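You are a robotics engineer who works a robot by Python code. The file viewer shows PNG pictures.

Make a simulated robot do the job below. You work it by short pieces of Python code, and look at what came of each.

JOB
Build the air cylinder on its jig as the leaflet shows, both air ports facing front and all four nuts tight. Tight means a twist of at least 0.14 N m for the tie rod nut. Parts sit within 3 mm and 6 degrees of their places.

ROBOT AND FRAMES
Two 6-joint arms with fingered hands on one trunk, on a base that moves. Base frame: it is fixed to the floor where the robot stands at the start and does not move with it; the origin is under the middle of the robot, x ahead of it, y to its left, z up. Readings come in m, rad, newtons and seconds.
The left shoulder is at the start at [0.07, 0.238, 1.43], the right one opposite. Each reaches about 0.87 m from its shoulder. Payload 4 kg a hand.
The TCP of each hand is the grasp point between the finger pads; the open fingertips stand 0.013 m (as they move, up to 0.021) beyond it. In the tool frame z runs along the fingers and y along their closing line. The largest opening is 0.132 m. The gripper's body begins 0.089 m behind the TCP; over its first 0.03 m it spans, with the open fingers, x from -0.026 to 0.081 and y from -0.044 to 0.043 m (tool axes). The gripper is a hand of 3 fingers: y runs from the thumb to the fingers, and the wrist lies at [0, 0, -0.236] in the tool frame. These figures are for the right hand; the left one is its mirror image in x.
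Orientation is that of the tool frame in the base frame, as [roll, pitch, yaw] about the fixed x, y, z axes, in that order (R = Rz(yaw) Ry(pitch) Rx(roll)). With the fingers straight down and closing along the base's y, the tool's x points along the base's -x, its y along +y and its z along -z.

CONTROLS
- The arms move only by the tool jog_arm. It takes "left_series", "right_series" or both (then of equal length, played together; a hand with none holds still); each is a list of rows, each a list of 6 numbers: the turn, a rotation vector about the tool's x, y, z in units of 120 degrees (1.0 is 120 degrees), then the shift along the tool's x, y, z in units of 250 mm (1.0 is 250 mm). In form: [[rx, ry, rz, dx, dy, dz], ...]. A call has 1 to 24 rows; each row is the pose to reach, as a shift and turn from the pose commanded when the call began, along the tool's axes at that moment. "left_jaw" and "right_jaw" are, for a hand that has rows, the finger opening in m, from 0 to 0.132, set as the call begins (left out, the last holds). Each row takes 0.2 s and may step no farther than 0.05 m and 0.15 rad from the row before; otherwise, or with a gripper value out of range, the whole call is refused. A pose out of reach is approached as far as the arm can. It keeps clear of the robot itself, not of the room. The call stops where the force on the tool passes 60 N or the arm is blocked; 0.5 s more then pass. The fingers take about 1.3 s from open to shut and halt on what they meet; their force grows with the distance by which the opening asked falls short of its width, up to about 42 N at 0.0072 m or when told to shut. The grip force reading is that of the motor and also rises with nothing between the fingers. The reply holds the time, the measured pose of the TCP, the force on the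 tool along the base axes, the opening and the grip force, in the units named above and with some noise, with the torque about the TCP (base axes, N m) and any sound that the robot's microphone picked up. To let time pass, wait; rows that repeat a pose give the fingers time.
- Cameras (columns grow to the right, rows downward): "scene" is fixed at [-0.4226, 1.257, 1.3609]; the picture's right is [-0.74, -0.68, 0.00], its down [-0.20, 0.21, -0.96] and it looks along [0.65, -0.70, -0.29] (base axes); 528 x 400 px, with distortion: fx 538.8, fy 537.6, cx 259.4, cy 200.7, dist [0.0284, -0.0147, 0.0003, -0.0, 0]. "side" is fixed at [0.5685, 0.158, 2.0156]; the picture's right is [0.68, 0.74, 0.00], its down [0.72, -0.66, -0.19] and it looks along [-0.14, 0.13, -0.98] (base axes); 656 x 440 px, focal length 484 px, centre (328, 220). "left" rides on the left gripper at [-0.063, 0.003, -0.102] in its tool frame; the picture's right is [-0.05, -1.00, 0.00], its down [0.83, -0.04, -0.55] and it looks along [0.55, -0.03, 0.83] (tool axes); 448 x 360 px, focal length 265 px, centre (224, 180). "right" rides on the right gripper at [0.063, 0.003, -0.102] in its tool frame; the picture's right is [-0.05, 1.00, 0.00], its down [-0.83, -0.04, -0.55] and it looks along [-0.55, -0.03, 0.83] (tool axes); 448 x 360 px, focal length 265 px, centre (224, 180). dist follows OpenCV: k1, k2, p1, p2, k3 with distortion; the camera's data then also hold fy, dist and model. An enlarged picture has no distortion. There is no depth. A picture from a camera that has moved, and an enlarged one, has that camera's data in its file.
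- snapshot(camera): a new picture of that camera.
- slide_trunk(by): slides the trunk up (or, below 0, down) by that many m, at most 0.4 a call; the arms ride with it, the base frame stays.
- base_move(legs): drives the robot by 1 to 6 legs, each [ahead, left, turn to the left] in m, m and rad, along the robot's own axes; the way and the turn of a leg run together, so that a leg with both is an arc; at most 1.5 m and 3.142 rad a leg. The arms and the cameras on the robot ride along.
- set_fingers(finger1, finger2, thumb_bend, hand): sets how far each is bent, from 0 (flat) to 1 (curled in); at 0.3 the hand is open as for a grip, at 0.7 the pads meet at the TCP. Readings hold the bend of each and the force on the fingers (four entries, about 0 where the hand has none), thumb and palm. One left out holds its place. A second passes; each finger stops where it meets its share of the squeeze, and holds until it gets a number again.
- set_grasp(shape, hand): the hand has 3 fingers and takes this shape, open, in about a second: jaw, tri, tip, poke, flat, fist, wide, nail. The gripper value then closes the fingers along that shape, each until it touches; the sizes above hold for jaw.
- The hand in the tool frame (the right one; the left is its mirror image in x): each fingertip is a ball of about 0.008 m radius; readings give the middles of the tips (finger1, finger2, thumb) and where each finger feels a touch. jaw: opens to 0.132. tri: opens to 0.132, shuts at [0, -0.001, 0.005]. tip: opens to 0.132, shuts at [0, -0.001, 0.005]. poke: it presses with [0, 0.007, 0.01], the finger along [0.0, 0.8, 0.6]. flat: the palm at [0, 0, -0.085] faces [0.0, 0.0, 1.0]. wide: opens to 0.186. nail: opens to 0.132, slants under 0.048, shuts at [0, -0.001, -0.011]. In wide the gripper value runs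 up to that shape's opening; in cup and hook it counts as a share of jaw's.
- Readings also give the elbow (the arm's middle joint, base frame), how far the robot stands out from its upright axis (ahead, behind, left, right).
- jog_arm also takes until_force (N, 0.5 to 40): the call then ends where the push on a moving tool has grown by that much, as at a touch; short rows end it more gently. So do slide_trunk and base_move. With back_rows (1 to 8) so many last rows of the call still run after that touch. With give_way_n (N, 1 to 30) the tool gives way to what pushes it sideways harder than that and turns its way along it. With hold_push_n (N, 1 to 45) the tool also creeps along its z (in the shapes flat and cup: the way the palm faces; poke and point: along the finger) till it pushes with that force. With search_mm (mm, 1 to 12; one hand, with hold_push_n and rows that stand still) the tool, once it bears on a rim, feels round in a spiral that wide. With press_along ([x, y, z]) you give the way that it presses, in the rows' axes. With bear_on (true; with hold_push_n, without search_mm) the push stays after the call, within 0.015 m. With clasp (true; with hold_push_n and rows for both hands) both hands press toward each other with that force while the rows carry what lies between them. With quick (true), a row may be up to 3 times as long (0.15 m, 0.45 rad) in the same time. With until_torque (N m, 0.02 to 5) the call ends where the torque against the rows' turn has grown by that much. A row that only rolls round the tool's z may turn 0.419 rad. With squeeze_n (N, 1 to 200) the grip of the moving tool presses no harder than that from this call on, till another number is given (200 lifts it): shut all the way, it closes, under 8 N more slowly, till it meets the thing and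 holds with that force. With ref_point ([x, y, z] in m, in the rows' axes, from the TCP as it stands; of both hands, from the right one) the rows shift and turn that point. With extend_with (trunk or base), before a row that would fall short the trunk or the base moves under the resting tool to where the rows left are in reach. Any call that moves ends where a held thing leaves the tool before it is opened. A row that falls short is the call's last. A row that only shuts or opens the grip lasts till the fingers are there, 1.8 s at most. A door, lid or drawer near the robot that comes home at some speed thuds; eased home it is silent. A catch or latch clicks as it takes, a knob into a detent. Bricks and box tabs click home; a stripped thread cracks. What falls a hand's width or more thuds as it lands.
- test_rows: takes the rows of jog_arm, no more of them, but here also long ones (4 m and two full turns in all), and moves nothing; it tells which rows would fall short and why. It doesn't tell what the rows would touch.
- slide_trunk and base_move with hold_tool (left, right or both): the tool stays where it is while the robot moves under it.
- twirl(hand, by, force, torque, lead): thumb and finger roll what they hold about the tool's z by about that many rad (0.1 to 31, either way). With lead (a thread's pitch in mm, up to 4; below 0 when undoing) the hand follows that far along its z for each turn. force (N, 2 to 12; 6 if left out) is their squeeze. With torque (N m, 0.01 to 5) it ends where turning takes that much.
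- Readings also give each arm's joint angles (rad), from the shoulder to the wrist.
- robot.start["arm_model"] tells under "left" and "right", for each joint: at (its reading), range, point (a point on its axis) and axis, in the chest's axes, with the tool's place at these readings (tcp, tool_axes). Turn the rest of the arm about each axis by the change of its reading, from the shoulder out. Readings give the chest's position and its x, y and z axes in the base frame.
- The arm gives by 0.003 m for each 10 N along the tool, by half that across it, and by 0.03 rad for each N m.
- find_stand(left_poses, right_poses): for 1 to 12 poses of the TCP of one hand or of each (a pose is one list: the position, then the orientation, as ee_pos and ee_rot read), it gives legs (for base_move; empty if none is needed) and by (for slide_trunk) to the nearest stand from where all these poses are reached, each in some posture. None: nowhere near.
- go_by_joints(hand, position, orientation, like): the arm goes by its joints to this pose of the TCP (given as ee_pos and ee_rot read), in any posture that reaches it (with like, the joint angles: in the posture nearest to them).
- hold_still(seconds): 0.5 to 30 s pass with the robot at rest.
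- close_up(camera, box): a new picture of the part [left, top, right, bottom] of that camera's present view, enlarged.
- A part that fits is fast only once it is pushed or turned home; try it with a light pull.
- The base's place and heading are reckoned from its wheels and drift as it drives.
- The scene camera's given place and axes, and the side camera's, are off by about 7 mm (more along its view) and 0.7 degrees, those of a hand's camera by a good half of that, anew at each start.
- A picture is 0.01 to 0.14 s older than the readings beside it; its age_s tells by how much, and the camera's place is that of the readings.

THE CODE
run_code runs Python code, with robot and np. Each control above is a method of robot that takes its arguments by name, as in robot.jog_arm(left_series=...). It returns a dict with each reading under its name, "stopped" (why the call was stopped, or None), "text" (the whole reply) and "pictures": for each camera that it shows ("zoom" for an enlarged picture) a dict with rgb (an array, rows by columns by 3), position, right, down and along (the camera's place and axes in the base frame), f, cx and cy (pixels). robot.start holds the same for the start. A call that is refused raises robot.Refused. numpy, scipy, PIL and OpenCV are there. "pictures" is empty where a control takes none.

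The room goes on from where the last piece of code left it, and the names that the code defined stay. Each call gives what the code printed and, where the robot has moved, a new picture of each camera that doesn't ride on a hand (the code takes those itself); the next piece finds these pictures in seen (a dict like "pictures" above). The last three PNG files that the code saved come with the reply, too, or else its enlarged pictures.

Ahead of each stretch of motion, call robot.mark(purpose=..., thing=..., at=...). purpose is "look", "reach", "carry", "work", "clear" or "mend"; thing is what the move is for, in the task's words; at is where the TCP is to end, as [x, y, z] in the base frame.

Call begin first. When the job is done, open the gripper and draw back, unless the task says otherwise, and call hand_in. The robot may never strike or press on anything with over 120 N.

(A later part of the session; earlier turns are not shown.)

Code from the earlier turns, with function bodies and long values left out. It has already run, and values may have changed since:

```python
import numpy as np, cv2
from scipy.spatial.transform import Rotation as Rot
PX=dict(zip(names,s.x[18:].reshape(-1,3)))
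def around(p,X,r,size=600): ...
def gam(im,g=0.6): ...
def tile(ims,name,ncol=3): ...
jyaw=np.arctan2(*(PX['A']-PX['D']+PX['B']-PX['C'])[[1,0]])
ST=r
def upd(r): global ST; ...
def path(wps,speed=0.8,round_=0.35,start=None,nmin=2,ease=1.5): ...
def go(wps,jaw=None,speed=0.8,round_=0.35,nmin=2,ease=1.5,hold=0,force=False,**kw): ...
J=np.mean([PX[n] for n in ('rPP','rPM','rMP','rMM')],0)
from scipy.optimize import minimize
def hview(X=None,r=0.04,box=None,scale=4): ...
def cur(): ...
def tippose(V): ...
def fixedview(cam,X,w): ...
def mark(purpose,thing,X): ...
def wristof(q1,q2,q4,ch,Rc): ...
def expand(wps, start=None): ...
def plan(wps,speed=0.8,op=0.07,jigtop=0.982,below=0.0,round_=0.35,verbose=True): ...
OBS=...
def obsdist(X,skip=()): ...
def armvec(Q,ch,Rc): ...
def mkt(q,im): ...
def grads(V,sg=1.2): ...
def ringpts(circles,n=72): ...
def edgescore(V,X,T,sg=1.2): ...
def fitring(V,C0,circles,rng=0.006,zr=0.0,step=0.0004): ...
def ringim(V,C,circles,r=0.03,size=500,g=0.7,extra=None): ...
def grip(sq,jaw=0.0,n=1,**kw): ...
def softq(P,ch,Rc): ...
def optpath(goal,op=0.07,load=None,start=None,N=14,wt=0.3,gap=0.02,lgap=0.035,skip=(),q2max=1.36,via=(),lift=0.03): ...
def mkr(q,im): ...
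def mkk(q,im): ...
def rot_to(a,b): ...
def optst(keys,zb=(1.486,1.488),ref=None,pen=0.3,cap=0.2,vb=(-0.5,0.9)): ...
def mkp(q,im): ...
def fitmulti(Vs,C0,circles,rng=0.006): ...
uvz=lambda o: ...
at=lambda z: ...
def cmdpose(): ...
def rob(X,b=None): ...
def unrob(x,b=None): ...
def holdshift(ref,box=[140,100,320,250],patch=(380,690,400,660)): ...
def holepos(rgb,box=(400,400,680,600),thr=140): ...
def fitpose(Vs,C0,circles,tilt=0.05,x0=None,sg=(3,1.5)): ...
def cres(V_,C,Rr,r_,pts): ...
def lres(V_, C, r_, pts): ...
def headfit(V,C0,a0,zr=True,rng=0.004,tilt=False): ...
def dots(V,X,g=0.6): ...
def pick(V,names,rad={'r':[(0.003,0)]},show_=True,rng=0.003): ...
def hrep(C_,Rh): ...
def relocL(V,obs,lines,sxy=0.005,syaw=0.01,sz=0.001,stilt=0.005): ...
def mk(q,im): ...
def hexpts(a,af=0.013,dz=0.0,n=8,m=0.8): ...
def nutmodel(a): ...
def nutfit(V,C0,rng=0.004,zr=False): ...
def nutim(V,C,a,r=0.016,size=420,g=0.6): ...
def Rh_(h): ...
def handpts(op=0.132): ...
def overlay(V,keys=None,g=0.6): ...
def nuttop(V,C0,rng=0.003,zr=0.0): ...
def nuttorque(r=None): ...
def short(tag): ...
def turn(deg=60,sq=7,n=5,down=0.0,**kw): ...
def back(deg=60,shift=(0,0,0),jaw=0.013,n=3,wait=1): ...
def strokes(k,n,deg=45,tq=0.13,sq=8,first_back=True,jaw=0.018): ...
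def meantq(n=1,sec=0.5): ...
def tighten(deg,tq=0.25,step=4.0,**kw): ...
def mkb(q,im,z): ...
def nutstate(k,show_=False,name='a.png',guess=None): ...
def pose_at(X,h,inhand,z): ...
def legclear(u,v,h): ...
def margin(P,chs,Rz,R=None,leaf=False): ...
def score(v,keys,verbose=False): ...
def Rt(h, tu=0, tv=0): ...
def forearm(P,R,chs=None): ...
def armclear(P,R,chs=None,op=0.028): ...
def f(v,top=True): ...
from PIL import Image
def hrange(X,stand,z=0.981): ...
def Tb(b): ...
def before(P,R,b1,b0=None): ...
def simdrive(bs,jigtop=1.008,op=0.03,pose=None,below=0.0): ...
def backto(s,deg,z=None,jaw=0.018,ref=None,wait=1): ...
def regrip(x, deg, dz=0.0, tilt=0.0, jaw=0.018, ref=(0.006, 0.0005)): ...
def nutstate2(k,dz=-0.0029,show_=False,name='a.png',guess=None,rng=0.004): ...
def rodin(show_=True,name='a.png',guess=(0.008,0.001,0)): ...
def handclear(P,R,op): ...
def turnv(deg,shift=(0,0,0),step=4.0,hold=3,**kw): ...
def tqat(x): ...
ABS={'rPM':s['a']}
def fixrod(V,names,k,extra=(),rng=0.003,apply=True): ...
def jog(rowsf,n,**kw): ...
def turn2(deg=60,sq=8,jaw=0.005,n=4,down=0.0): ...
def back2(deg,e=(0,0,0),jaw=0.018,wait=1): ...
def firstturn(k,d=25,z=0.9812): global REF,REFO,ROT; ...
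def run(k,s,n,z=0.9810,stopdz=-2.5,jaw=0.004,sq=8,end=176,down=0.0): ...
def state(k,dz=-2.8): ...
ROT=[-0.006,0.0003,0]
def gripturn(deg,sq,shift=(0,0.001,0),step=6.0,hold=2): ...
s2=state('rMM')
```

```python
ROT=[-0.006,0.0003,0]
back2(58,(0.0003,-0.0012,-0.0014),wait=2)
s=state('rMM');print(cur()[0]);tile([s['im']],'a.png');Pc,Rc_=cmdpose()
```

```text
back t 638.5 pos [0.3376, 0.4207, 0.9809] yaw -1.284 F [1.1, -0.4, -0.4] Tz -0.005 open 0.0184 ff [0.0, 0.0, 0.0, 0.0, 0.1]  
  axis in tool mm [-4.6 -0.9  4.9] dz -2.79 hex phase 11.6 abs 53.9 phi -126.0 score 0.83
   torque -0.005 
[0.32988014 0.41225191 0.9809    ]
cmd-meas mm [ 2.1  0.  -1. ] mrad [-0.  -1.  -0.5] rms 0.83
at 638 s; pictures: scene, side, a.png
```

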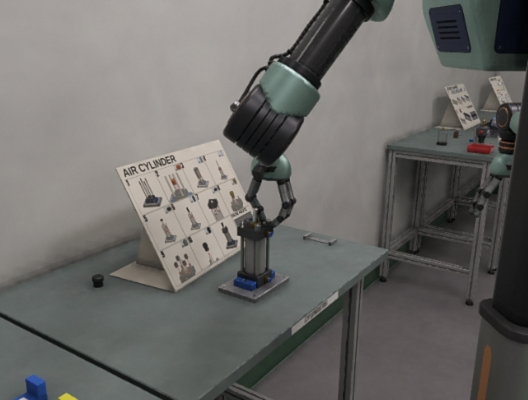

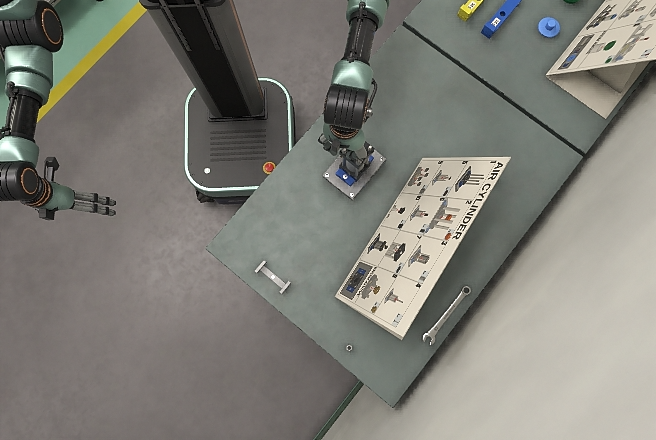

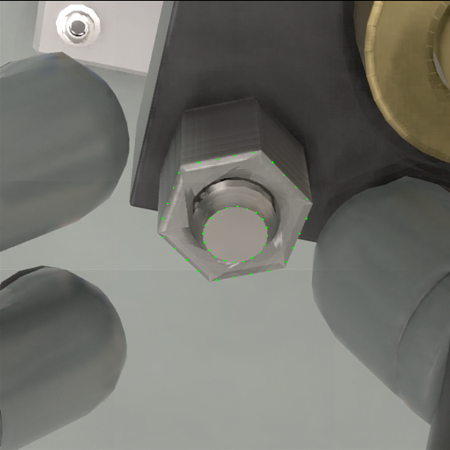

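```python
upd(robot.jog_arm(left_series=[[0,0,0,-0.0006/0.25,0.001/0.25,0.0013/0.25]]*2));short('down')
gripturn(14,30,shift=(-0.0003,0.001,0.0005),step=4,hold=2)
s2=state('rMM');print(ST.get('left_touch'));tile([s2['im']],'a.png')
```

```text
down t 639.0 pos [0.3397, 0.4213, 0.9788] yaw -1.286 F [0.0, 0.0, -0.5] Tz 0.03 open 0.0184 ff [0.0, 0.1, 0.0, 0.0, 0.0]  
 gripturn t 641.2 pos [0.3433, 0.4222, 0.982] yaw -1.53 F [13.7, 2.9, 8.2] Tz 0.086 open 0.0021 ff [23.3, 0.0, 0.0, 0.0, 55.1]  
  axis in tool mm [-6.   3.1  5.9] dz -2.6 hex phase -18.6 abs 9.6 phi -140.1 score 0.23
   torque 0.1 
[[-0.0082, 0.0103, 0.0141], None, [-0.001, -0.0008, 0.0054]]
at 641 s; pictures: scene, side, a.png
```

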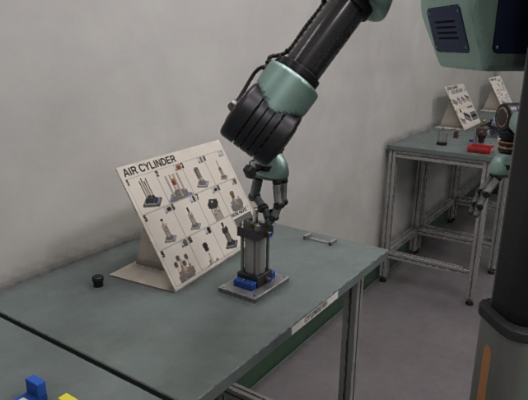

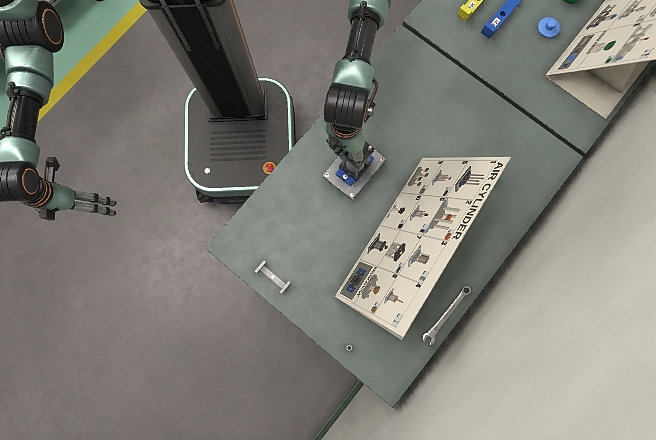

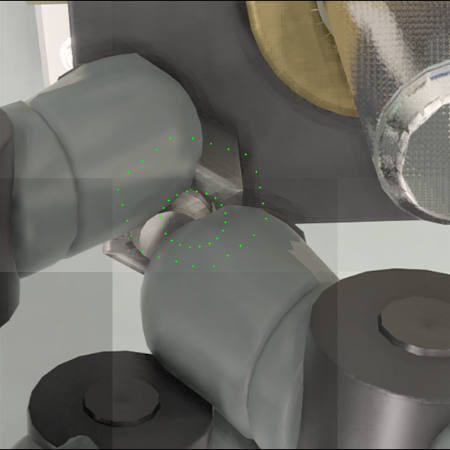

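```python
mark('mend','third nut: grip it anew',np.r_[PX['rMM'][:2],0.980])
upd(robot.jog_arm(left_series=[[0,0,0,0.0003/0.25,-0.001/0.25,-0.0015/0.25]]*3,left_jaw=0.018,squeeze_n=12));short('open')
s=state('rMM');print(cur()[0]);tile([s['im']],'a.png');Pc,Rc_=cmdpose();print(ST['text'][-200:])
```

```text
open t 642.2 pos [0.3373, 0.4204, 0.9804] yaw -1.529 F [0.1, 0.3, 3.1] Tz 0.001 open 0.0203 ff [0.0, 0.1, 0.0, 0.1, 0.0]  
  axis in tool mm [-5.8 -1.2  4.4] dz -2.97 hex phase 26.7 abs 55.0 phi -140.0 score 0.83
   torque 0.0 
[0.32958481 0.41194731 0.9804    ]
cmd-meas mm [-0.2 -0.  -1.1] mrad [-3.7  3.7  0. ] rms 0.86
 [-0.1562, 0.3524, -0.705]
stands out: [0.472, 0.253, 0.503, 0.321]
chest position: [-0.1567, 0.355, 1.4857]
chest axes: [[0.7611, -0.6487, -0.0018], [0.6487, 0.7611, -0.0005], [0.0017, -0.0007, 1.0]]
at 642 s; pictures: scene, side, a.png
```

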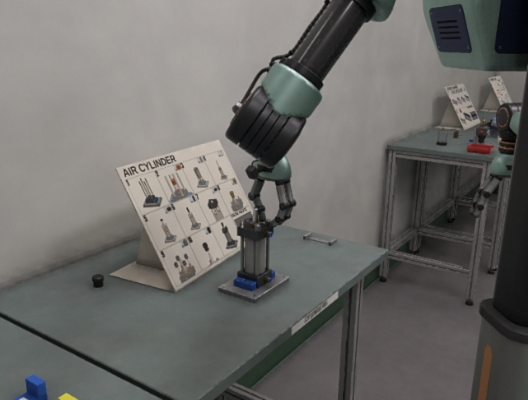

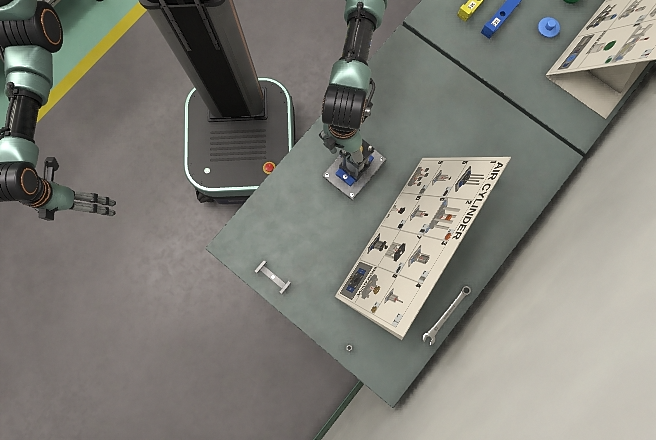

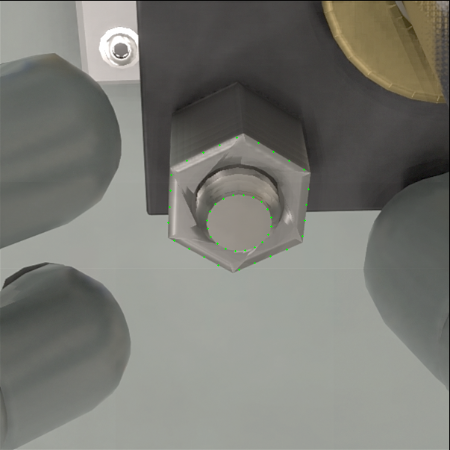

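```python
ROT=[-0.006,0.0003,0]
P,R=cur()
regrip(s['x'],17,dz=-0.001,tilt=-4,ref=(-0.0045,-0.0003))
s=state('rMM');print(cur()[0]);ims=[s['im']]
P,R=cur();e=np.r_[(s['x'][:2]-[-0.0043,-0.0003]),0];e=np.where(np.abs(e)>0.0008,e*0.7,0);dn=R.T@[0,0,-1.0]
rows=[[0,0,0,*map(float,(e+dn*d)/0.25)] for d in (0.001,0.002,0.003,0.004)]
if np.abs(ST['left_force']).max()<2:
    upd(robot.jog_arm(left_series=rows,until_force=2.5));short('down')
    s=state('rMM');ims.append(s['im'])
P,R=cur();print('tips z',[round(float((P+R@np.array(t))[2]),4) for t in ST['left_fingertips']],ST.get('left_touch'));tile(ims,'a.png');Pc,Rc_=cmdpose()
```

```text
regrip t 643.5 pos [0.3403, 0.4217, 0.9811] yaw -1.231 F [-1.4, 0.1, 0.4] Tz -0.007 open 0.0195 ff [0.0, 0.0, 0.0, 0.1, 0.0]  
  axis in tool mm [-4.  -0.7  5. ] dz -2.81 hex phase 10.6 abs 55.9 phi -123.0 score 0.8
   torque -0.005 
[0.33256435 0.41329353 0.9811    ]
down t 644.7 pos [0.3405, 0.4223, 0.9798] yaw -1.234 F [1.5, 2.5, 15.5] Tz 0.022 open 0.0183 ff [0.0, 0.1, 0.0, 0.0, 1.5]  
  axis in tool mm [-4.5  0.5  3.8] dz -2.9 hex phase 10.2 abs 55.3 phi -123.1 score 0.82
   torque 0.021 
tips z [0.9755, 0.9756, 0.9744] [None, None, [-0.0009, -0.0199, 0.0136]]
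cmd-meas mm [-0.7  0.2 -3.7] mrad [2.2 8.7 1. ] rms 0.79
at 645 s; pictures: scene, side, a.png
```

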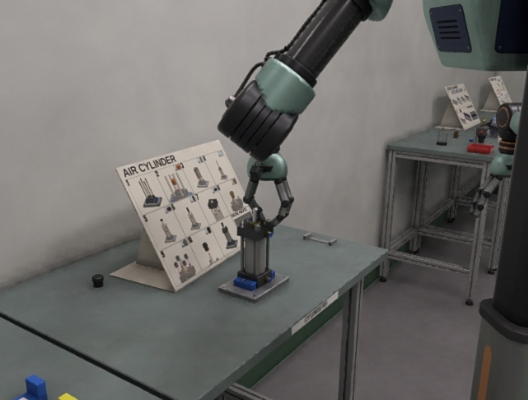

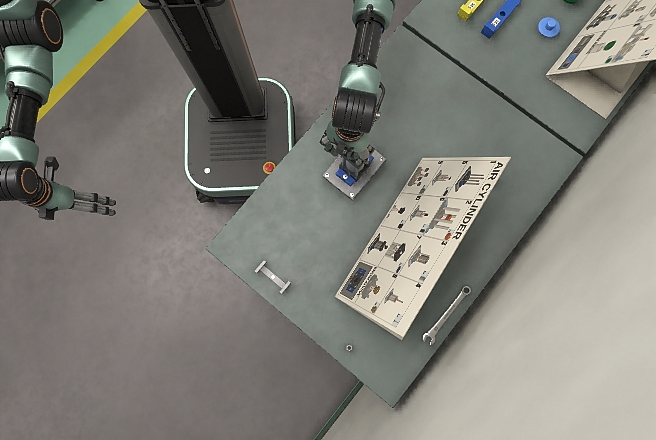

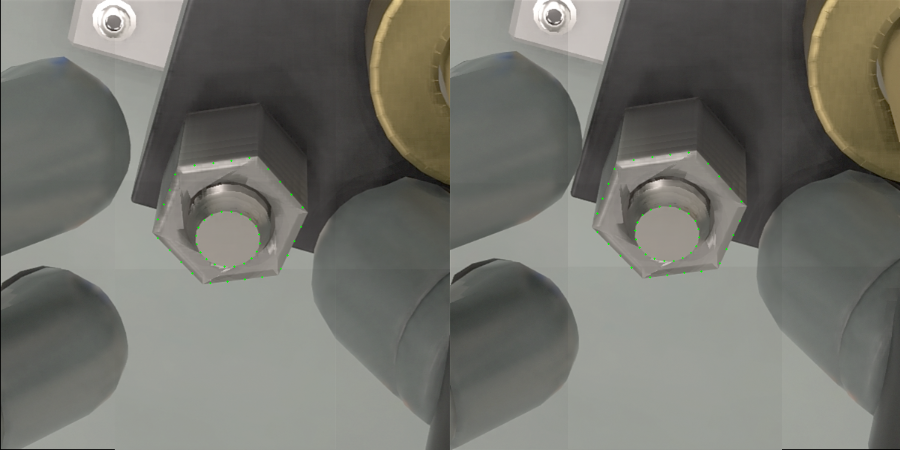

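```python
Rr=Rot.from_euler('xyz',ST['left_ee_rot']).as_matrix();F=Rr.T@np.array(ST['left_force']);T=Rr.T@np.array(ST['left_ft_torque'])
print(F,T,np.cross(F,T)/(F@F))
P,R=cur();print('rPM in tool',R.T@(PX['rPM']-P))
p1=fixedview('scene',np.r_[J[:2],0.985],26)
Image.fromarray(cv2.resize(gam(p1['rgb'],0.6),(900,900),interpolation=cv2.INTER_CUBIC)).save('a.png')
```

```text
[ -1.73978954  -1.36076766 -15.61638382] [ 0.49936188  0.02678597 -0.00449746] [ 0.00170621 -0.03138111  0.00254438]
rPM in tool [ 0.00408101 -0.03904226 -0.00348536]
at 645 s; pictures: a.png
```

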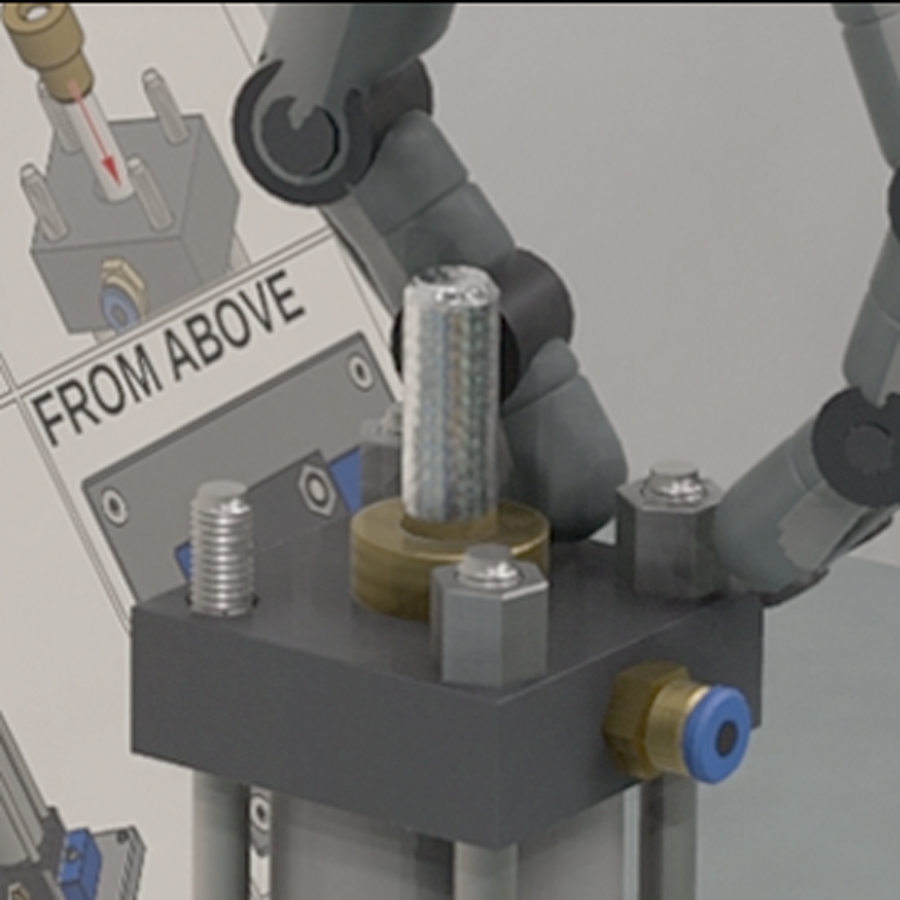

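```python
mark('work','third nut: tighten it',np.r_[PX['rMM'][:2],0.979])
P,R=cur();up=R.T@[0,0,1.0];a=-up
rows=[[0,0,0,*map(float,up*0.0024/0.25)]]*3
upd(robot.jog_arm(left_series=rows,left_jaw=0.002,squeeze_n=24));short('grip')
s2=state('rMM');P,R=cur();print('tips z',[round(float((P+R@np.array(t))[2]),4) for t in ST['left_fingertips']],ST['left_fingertips'],ST.get('left_touch'));ims=[s2['im']]
if np.abs(ST['left_force']).max()<9 and abs(s2['x'][0]+0.0048)<0.002 and s2['x'][1]<0.003:
    turnv(10,shift=(0,0.0008,0),step=3.5,hold=2)
    s2=state('rMM');P,R=cur();print('tips z',[round(float((P+R@np.array(t))[2]),4) for t in ST['left_fingertips']],ST.get('left_touch'));ims.append(s2['im'])
tile(ims,'a.png')
```

```text
grip t 645.8 pos [0.3404, 0.4222, 0.9806] yaw -1.232 F [0.4, -1.2, 0.4] Tz 0.02 open 0.0007 ff [0.1, 0.0, 0.0, 0.0, 0.2]  
  axis in tool mm [-4.4 -0.4  4.6] dz -3.04 hex phase 10.7 abs 55.9 phi -123.0 score 0.68
   torque 0.02 
tips z [0.9755, 0.9745, 0.9762] [[-0.0117, 0.0087, 0.0056], [0.0115, 0.0048, 0.0065], [0.0004, -0.01, 0.0038]] None
 turnv t 647.0 pos [0.3414, 0.4219, 0.9785] yaw -1.402 F [7.9, 2.0, 2.9] Tz 0.095 open 0.0002 ff [12.1, 0.1, 0.0, 0.0, 22.8]  
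  axis in tool mm [-3.6  1.7  2.6] dz -3.03 hex phase 16.7 abs 52.2 phi -132.8 score 0.52
   torque 0.08 
tips z [0.9741, 0.9781, 0.975] [[-0.0064, 0.0069, 0.0119], None, [0.0008, -0.0054, 0.0032]]
at 647 s; pictures: scene, side, a.png
```

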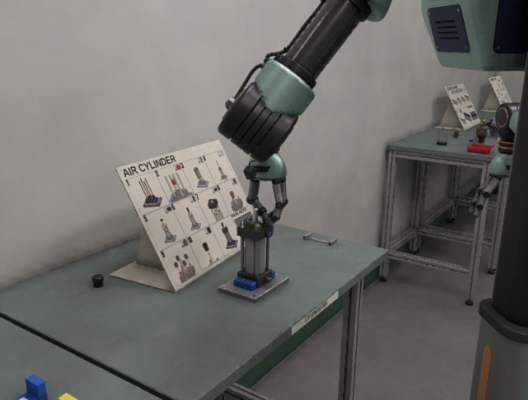

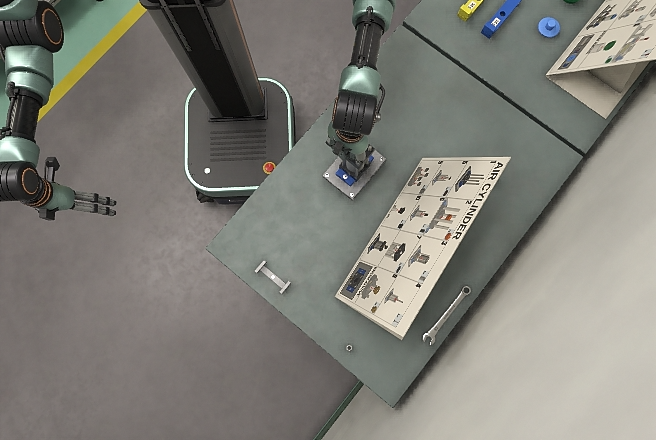

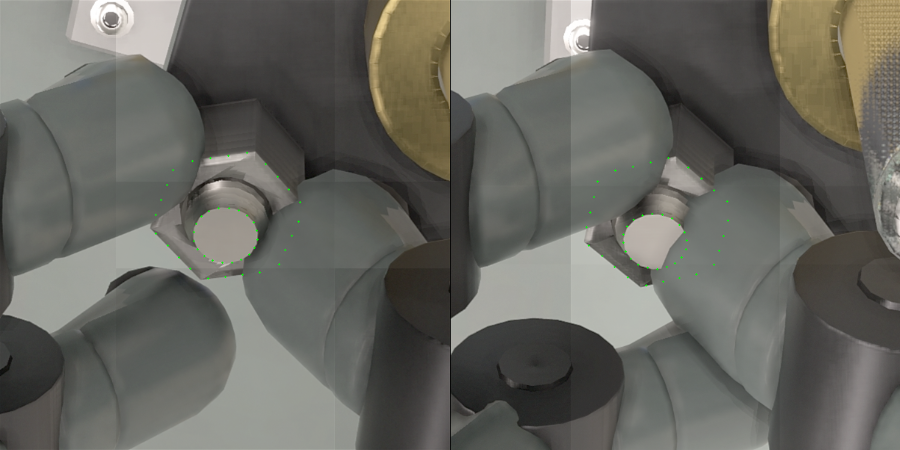

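```python
mark('mend','third nut: grip it anew',np.r_[PX['rMM'][:2],0.981])
regrip((-0.0044,-0.0012),15.5,dz=-0.0026,tilt=2,jaw=0.016,ref=(-0.0053,0.0))
s=state('rMM');P,R=cur();print(P,'tips z',[round(float((P+R@np.array(t))[2]),4) for t in ST['left_fingertips']],ST.get('left_touch'));tile([s['im']],'a.png');Pc,Rc_=cmdpose();print((R.T@(Pc-P)*1000).round(1))
```

```text
regrip t 649.8 pos [0.3403, 0.4208, 0.9822] yaw -1.132 F [-0.1, 0.4, 1.1] Tz -0.02 open 0.0155 ff [0.1, 0.0, 0.1, 0.0, 0.1]  
  axis in tool mm [-3.9 -0.2  6.2] dz -2.79 hex phase 12.6 abs 3.6 phi -117.3 score 0.83
   torque -0.02 
[0.33257827 0.41239364 0.9822    ] tips z [0.9775, 0.9774, 0.977] None
cmd-meas mm [ 0.5  1.4 -0.2] mrad [ 1.3  1.7 -2.5] rms 0.89
[-1.  -1.1  0.2]
at 650 s; pictures: scene, side, a.png
```

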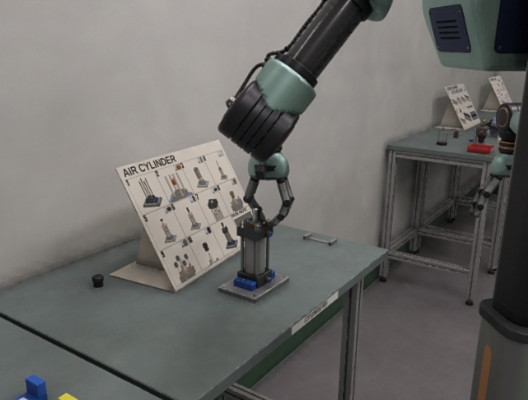

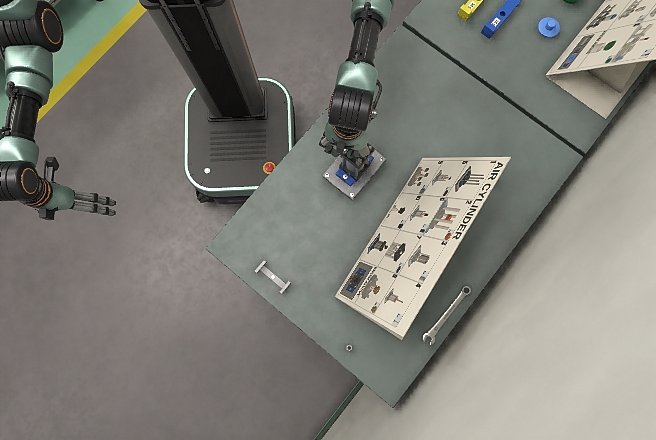

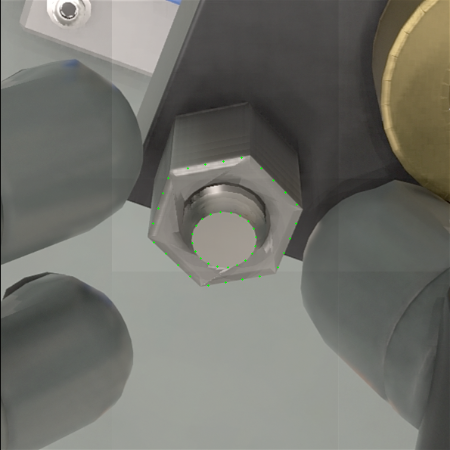

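```python
def hexangle(V,k,dz=-0.0029,rng=0.003):
    T0=np.r_[PX[k][:2],0.981]
    def model(a):
        X,T=hexpts(a,0.013,dz-0.0003);X2,T2=ringpts([(0.003,0)],30);return np.r_[X,X2],np.r_[T,T2]
    g=np.arange(-rng,rng+1e-9,0.0003);D=np.array([[a,b,0] for a in g for b in g]);best=(-1,)
    for a in np.radians(np.arange(0,60,3)):
        X,T=model(a);sc=edgescore(V,T0+D[:,None]+X[None],T[None],2.0);i=sc.argmax()
        if sc[i]>best[0]: best=(sc[i],D[i],a)
    f=lambda v:-edgescore(V,T0+np.r_[v[:2],0]/1000+model(v[2]/10)[0],model(v[2]/10)[1],1.3)
    v=np.r_[best[1][:2]*1000,best[2]*10];o=minimize(f,v,method='Nelder-Mead',options=dict(xatol=0.01,fatol=1e-5,initial_simplex=v+np.r_[np.zeros((1,3)),np.eye(3)*0.25]));v=o.x
    C=T0+np.r_[v[:2],0]/1000;a=np.degrees(v[2]/10-jyaw)%60;print(k,'abs',round(a,1),'score',round(-o.fun,2))
    return a,cv2.resize(dots(around(V,C,0.012,420),C+model(v[2]/10)[0][::2]),(420,420))
ims=[]
V=hview(PX['rMP'],0.02,scale=6);ims.append(hexangle(V,'rMP')[1])
V=hview(PX['rPM'],0.02,scale=6)
if V is not None: ims.append(hexangle(V,'rPM')[1])
p1=fixedview('scene',np.r_[J[:2],0.978],20);ims.append(cv2.resize(gam(p1['rgb'],0.6),(600,600),interpolation=cv2.INTER_CUBIC))
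tile(ims,'a.png')
```

```text
rMP abs 48.0 score 0.88
rPM abs 26.0 score 0.41
at 650 s; pictures: a.png
```

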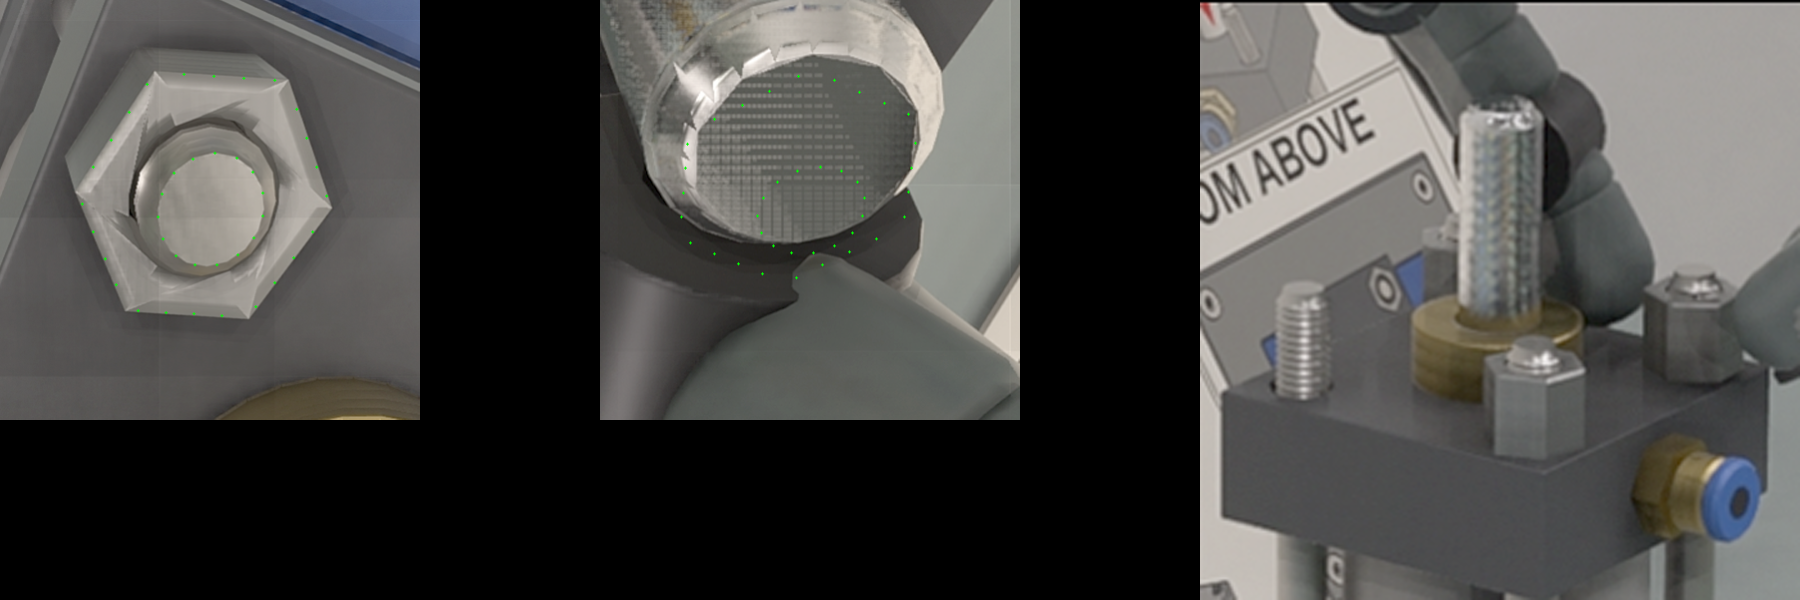

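```python
def both():
    a=[nutstate2('rMM',rng=0.003)['a'] for i in range(2)];b=[hexangle(hview(PX['rMP'],0.02,scale=6),'rMP')[0] for i in range(2)]
    print(ST['clock'],np.round(a,1),np.round(b,1))
both()
upd(robot.hold_still(seconds=20));both();short('')
```

```text
axis in tool mm [-3.9 -0.2  6.2] dz -2.8 hex phase 12.6 abs 3.6 phi -117.3 score 0.83
  axis in tool mm [-3.9 -0.2  6.2] dz -2.8 hex phase 12.6 abs 3.6 phi -117.3 score 0.83
rMP abs 48.0 score 0.89
rMP abs 47.9 score 0.89
649.8 [3.6 3.6] [48.  47.9]
  axis in tool mm [-3.7 -0.4  6.1] dz -2.82 hex phase 13.0 abs 3.8 phi -117.5 score 0.82
  axis in tool mm [-3.7 -0.4  6.1] dz -2.82 hex phase 13.0 abs 3.8 phi -117.5 score 0.82
rMP abs 48.0 score 0.88
rMP abs 48.0 score 0.88
669.8 [3.8 3.8] [48. 48.]
 t 669.8 pos [0.34, 0.4209, 0.9821] yaw -1.136 F [0.4, -0.2, -0.7] Tz 0.022 open 0.0155 ff [0.1, 0.1, 0.0, 0.0, 0.1]
at 670 s; pictures: scene, side, 3416_zoom.png, 3417_zoom.png, 3418_zoom.png
```

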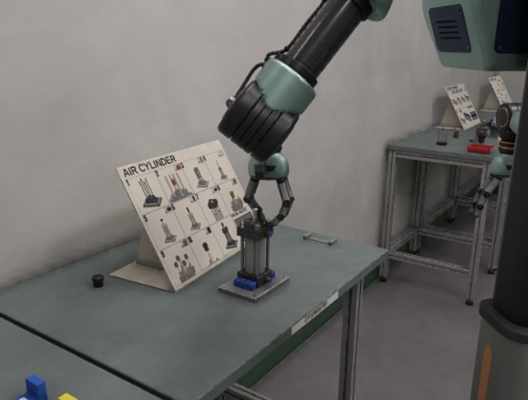

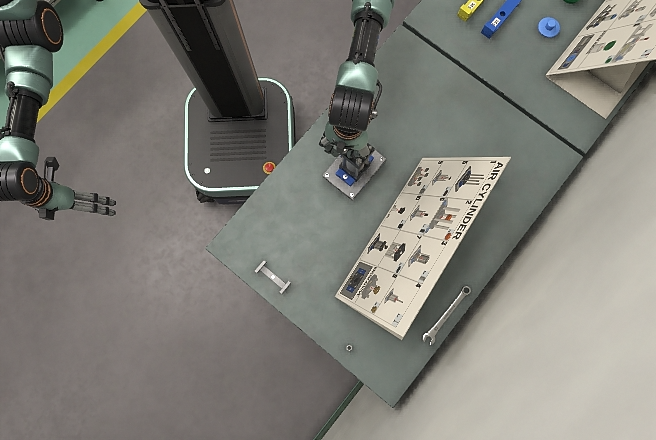

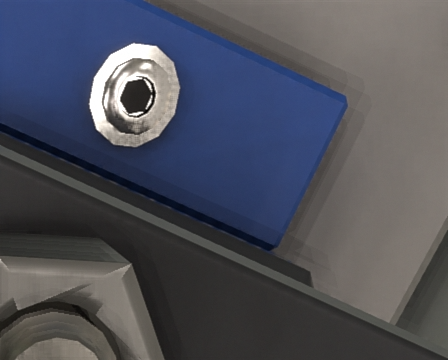

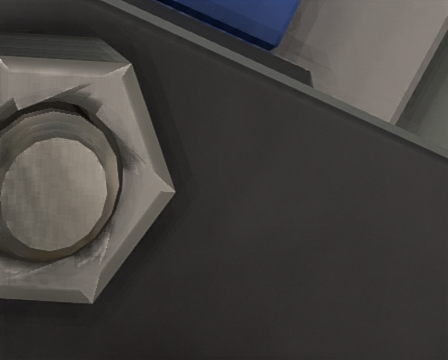

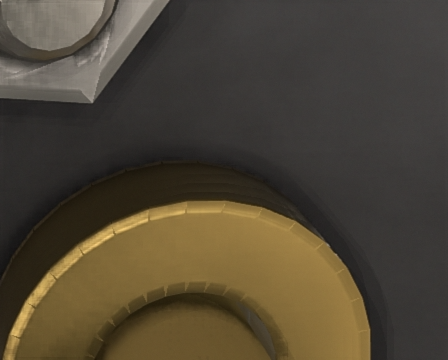

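```python
ABS['rMM']=3.7;ABS['rMP']=48.0
OBS['nutMM']=(PX['rMM'][:2].copy(),0.0075,0.978)
P,R=cur();Cm=PX['rMP'];hm=-13.5
mark('reach','first nut',np.r_[Cm[:2],0.979])
Pg,Rg=pose_at(Cm,hm,(-0.0053,0.0),0.999)
h0=-252.4;hs=[h0,h0+25,h0+80,h0+135,h0+190,hm-6]
A=P+[0,0,0.05];B=np.r_[Pg[:2],1.03]
wps=[(P+[0,0,0.03],R)]+[(A+(B-A)*t,Rh_(h_)) for t,h_ in zip((0.05,0.3,0.55,0.8,1.0),hs[1:])]+[(Pg+[0,0,0.01],Rg),(Pg,Rg)]
pp=path(wps,0.9,0.25);print(np.array([handclear(*p_,0.019)[:2] for p_ in pp]).T.min(1),np.array([handclear(*p_,0.019)[0] for p_ in pp]))
r=go(wps,speed=0.9,round_=0.25,jaw=0.016)
REF=[-0.0055,0.0,0]
s=nutstate2('rMP',guess=[-0.0053,0,0]);ims=[s['im']]
for k_ in ('rPM','rMM'):
    V=hview(PX[k_],0.02,scale=6)
    if V is not None: ims.append(hexangle(V,k_)[1])
tile(ims,'a.png');Pc,Rc_=cmdpose()
```

```text
[0.0043 0.0084] [0.0043 0.0046 0.0048 0.008  0.0114 0.0112 0.0112 0.0116 0.0124 0.0136 0.0152 0.0169 0.0188 0.0161 0.0135 0.0114 0.0101 0.0096 0.0095 0.0094 0.0094 0.0103 0.0098 0.0092 0.0091 0.009  0.0091 0.0101
 0.012  0.0146 0.0177 0.0211 0.0228 0.0162 0.0158]
t 677.7 stop None pos [0.3291, 0.4702, 0.9982] rot [3.141, -0.003, 3.029] F [-1.2, 0.3, 0.1] T [-0.02, -0.02, -0.02] open 0.0156 grip 0.0
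   ff [0.0, 0.0, 0.1, 0.1, 0.0, 0.0] tips [[-0.0117, 0.0155, 0.0051], [0.0125, 0.0156, 0.0053], [0.0002, -0.0162, 0.0047]] q [-0.524, 1.007, 0.0, 2.072, 0.848, -1.356, 2.594] chest [-0.1567, 0.3548, 1.4856]
   >> left joints allow a turn about the tool's z of: [5.585, -0.349]
  axis in tool mm [-3.7 -2.  22.2] dz -2.91 hex phase -3.1 abs 46.3 phi -149.1 score 0.8
rPM abs 35.2 score 0.82
rMM abs 7.7 score 0.8
cmd-meas mm [-0.7 -1.7  0.2] mrad [-0.2 -0.5  2.2] rms 0.79
at 678 s; pictures: scene, side, a.png
```

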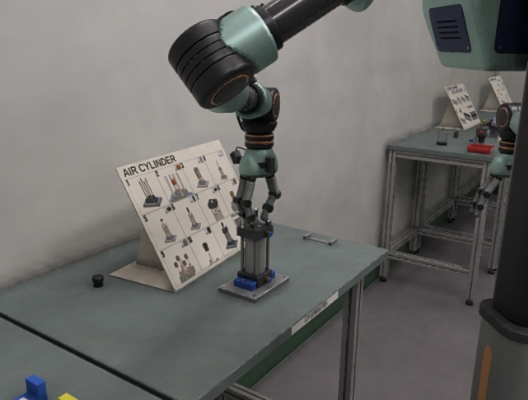

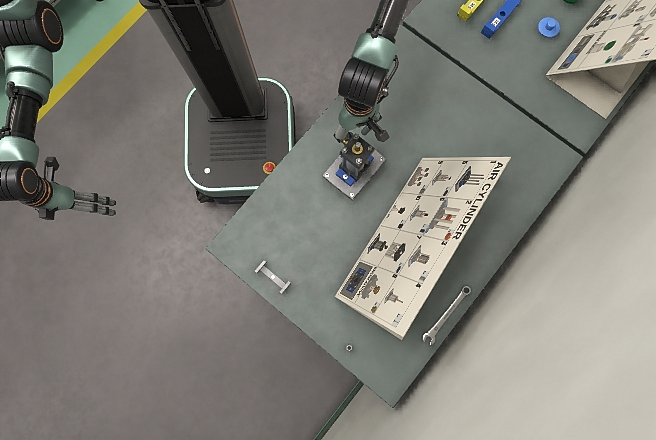

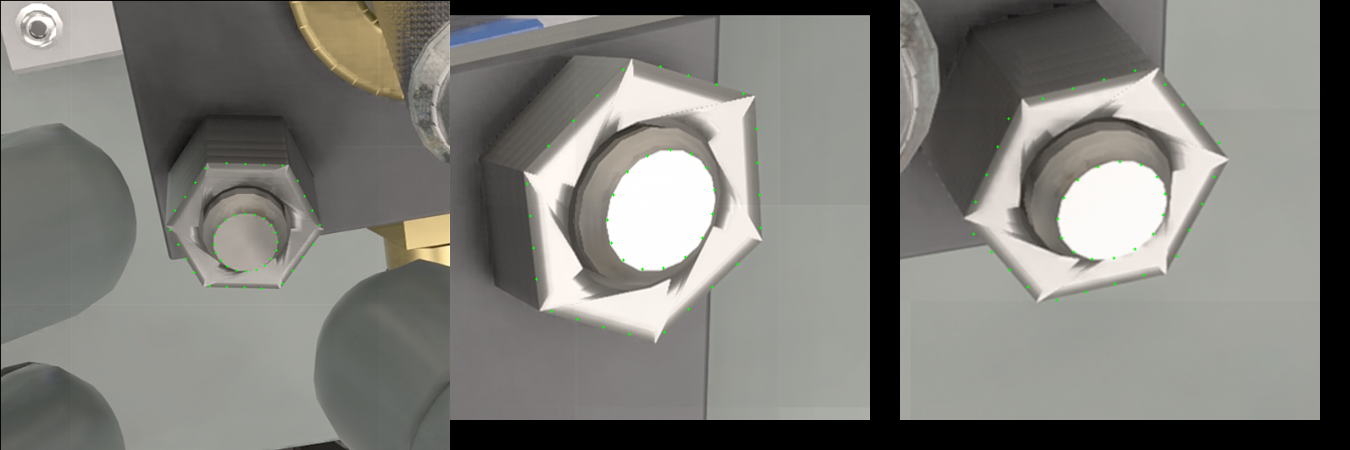

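```python
hm=-15.5
Pg,Rg=pose_at(s['C'],hm,(-0.0053,-0.0003),0.9788)
r=go([(Pg+[0,0,0.012],Rg),(Pg,Rg)],speed=0.12,round_=0.03,jaw=0.019)
s=nutstate2('rMP',show_=True,guess=[-0.0053,0,0]);Pc,Rc_=cmdpose();P,R=cur();print(P,(R.T@(Pc-P)*1000).round(1))
```

```text
t 679.0 stop None pos [0.3256, 0.468, 0.9817] rot [-3.141, -0.003, 2.998] F [-0.2, 0.7, 0.5] T [0.01, 0.01, 0.02] open 0.0185 grip 0.0
   ff [0.0, 0.0, 0.0, 0.0, 0.0, 0.0] tips [[-0.0116, 0.0173, 0.0055], [0.0112, 0.0174, 0.0046], [0.0003, -0.0181, 0.004]] q [-0.497, 0.897, 0.0, 2.035, 0.775, -1.386, 2.496] chest [-0.1566, 0.3548, 1.4856]
   >> left joints allow a turn about the tool's z of: [5.411, -0.524]
  axis in tool mm [-6.   1.9  5.7] dz -3.36 hex phase 0.3 abs 47.9 phi -150.9 score 0.84
cmd-meas mm [ 0.9 -1.  -2.7] mrad [-0.  -4.4 -0.9] rms 0.81
[0.31715027 0.45936073 0.9817    ] [-1.  -0.9  2.7]
at 679 s; pictures: scene, side, a.png
```

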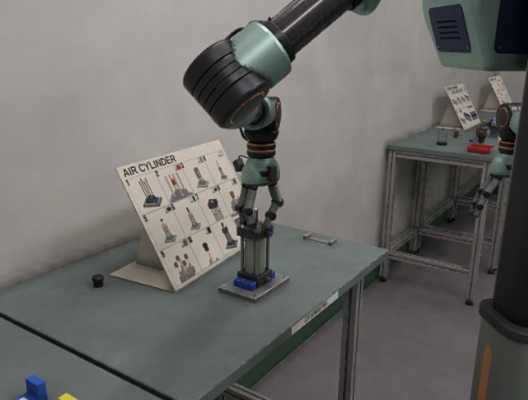

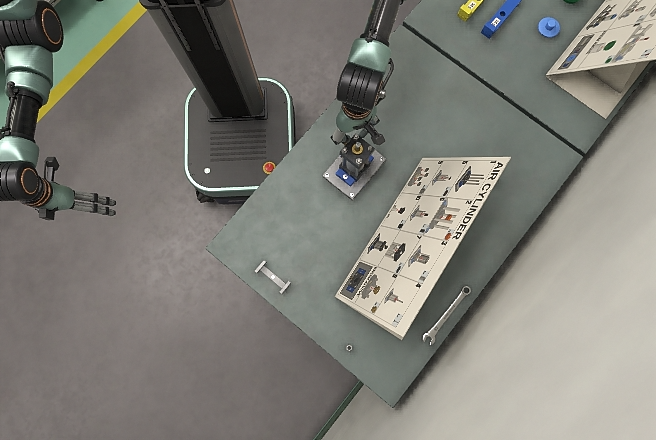

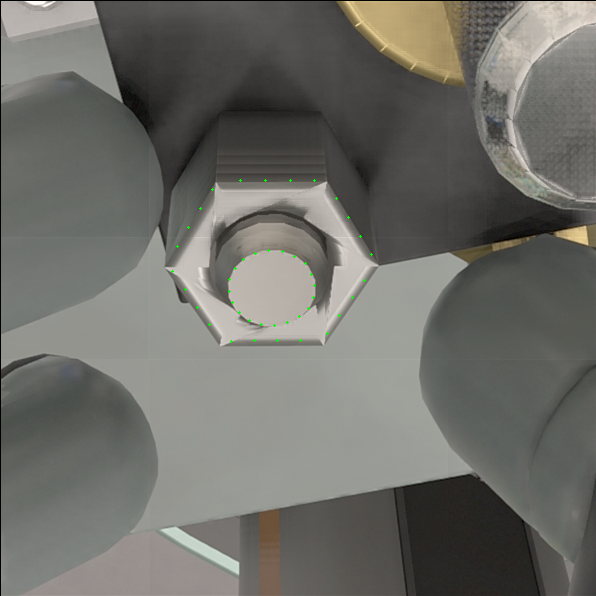

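```python
upd(robot.jog_arm(left_series=[[0,0,0,0.0001/0.25,0.0012/0.25,0.0006/0.25],[0,0,0,0.0002/0.25,0.0024/0.25,0.0012/0.25]]));short('down')
s=nutstate2('rMP',show_=True,guess=[-0.0053,0,0]);Pc,Rc_=cmdpose();P,R=cur();print(P,(R.T@(Pc-P)*1000).round(1),ST.get('left_touch'))
```

```text
down t 680.0 pos [0.326, 0.4681, 0.9794] yaw 2.996 F [-0.3, 0.0, 2.8] Tz -0.01 open 0.0187 ff [0.0, 0.0, 0.1, 0.0, 0.0]  
  axis in tool mm [-7.  -0.3  3.4] dz -2.89 hex phase -0.3 abs 47.2 phi -151.0 score 0.83
cmd-meas mm [ 0.6  1.4 -1.5] mrad [ 5.9 -2.4  2.2] rms 0.81
[0.31754868 0.4594669  0.9794    ] [-0.4  1.5  1.5] None
at 680 s; pictures: scene, side, a.png
```

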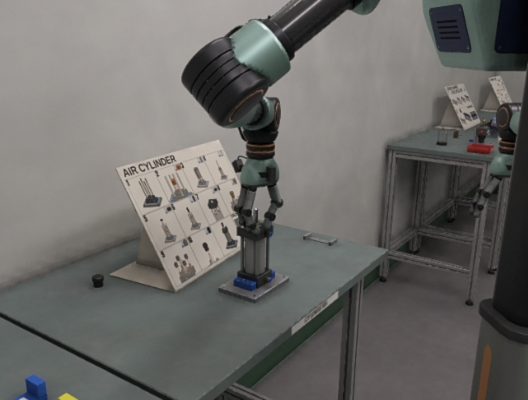

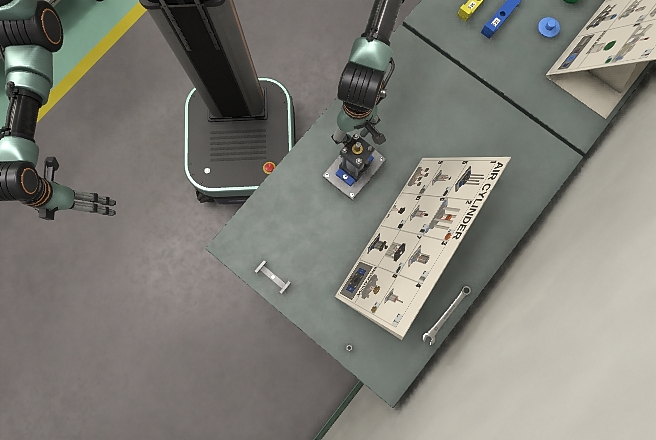

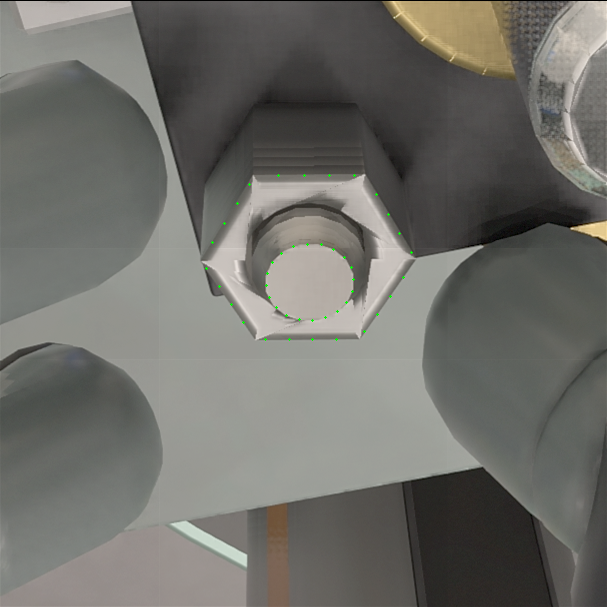

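```python
mark('work','first nut: tighten it',np.r_[PX['rMP'][:2],0.979])
upd(robot.jog_arm(left_series=[[0,0,0,-0.001/0.25,0,-0.0002/0.25]]+[[0,0,0,-0.0018/0.25,0.0002/0.25,-0.0003/0.25]]*3,left_jaw=0.002,squeeze_n=24));short('grip')
s2=state('rMP');print(ST['left_fingertips'],ST.get('left_touch'));ims=[s2['im']]
ROT=[-0.006,0.0003,0]
if np.abs(ST['left_force']).max()<9 and abs(s2['x'][0]+0.0053)<0.0015 and abs(s2['x'][1])<0.0025:
    turnv(20,step=5,hold=2)
    s2=state('rMP');print(ST['left_fingertips'],ST.get('left_touch'));ims.append(s2['im'])
tile(ims,'a.png')
```

```text
grip t 681.2 pos [0.3268, 0.4685, 0.9779] yaw 2.996 F [-4.0, -4.2, 2.2] Tz 0.016 open 0.0008 ff [7.9, 0.0, 0.1, 0.0, 11.7]  
  axis in tool mm [-5.9  0.1  1.9] dz -2.83 hex phase 4.0 abs 51.5 phi -151.0 score 0.59
   torque 0.018 
[[-0.0125, 0.0075, 0.0045], [0.0121, -0.0005, 0.0016], [-0.0004, -0.0079, 0.0024]] [[-0.0092, 0.0055, 0.0111], None, [-0.0005, -0.0052, 0.0031]]
 turnv t 682.5 pos [0.3268, 0.4682, 0.9823] yaw 2.651 F [-3.1, -4.0, 7.2] Tz 0.097 open 0.0002 ff [12.9, 0.0, 0.0, 0.1, 26.6]  
  axis in tool mm [-5.8  2.8  6.3] dz -3.01 hex phase 13.7 abs 41.4 phi -170.8 score 0.34
   torque 0.096 
[[-0.0122, 0.0103, 0.0058], [0.0119, -0.0079, -0.0024], [-0.0002, -0.0037, 0.0008]] [[-0.0115, 0.0072, 0.0049], None, [-0.0029, -0.0032, 0.0075]]
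at 683 s; pictures: scene, side, a.png
```

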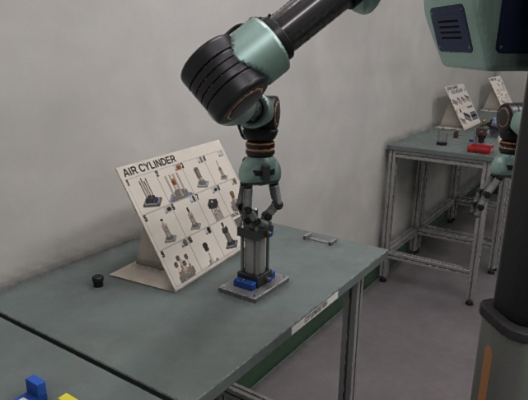

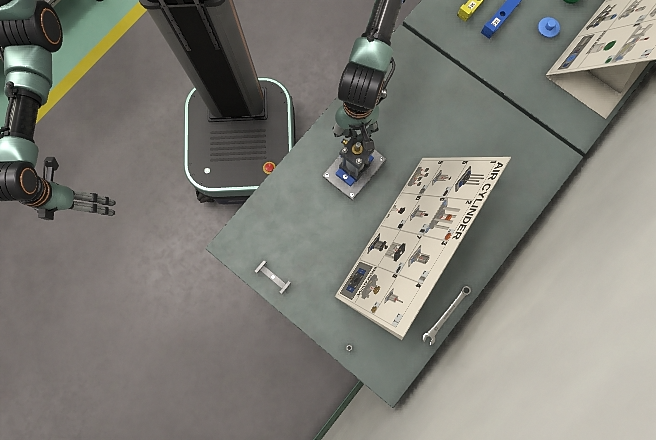

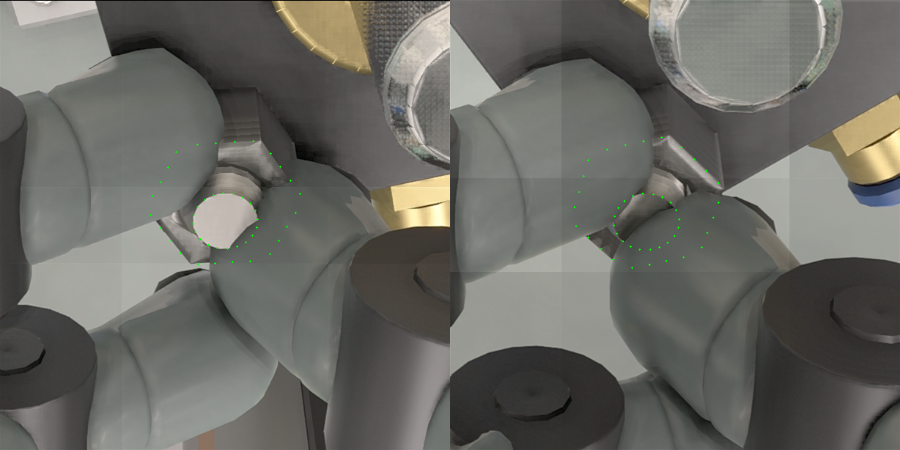

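```python
mark('mend','first nut: grip it anew',np.r_[PX['rMP'][:2],0.979])
upd(robot.jog_arm(left_series=[[0,0,0,0,0,0]]*2,left_jaw=0.018,squeeze_n=10));short('open')
s=state('rMP');P,R=cur();Pc,Rc_=cmdpose();print(P,(R.T@(Pc-P)*1000).round(1),ST.get('left_touch'),ST['left_fingertips']);tile([s['im']],'a.png')
```

```text
open t 685.3 pos [0.3267, 0.468, 0.9825] yaw 2.654 F [0.0, -0.3, -0.3] Tz -0.029 open 0.0178 ff [0.0, 0.1, 0.1, 0.0, 0.1]  
  axis in tool mm [-5.9  3.   6.4] dz -2.75 hex phase 12.4 abs 40.3 phi -170.6 score 0.9
   torque -0.028 
cmd-meas mm [ 2.3  3.3 -4.2] mrad [ 10.2 -15.7  -4.5] rms 0.77
[0.31825014 0.45937773 0.9825    ] [-0.6  4.1  4.1] None [[-0.012, 0.017, 0.0057], [0.012, 0.0172, 0.0058], [0.0002, -0.018, 0.0039]]
at 685 s; pictures: scene, side, a.png
```

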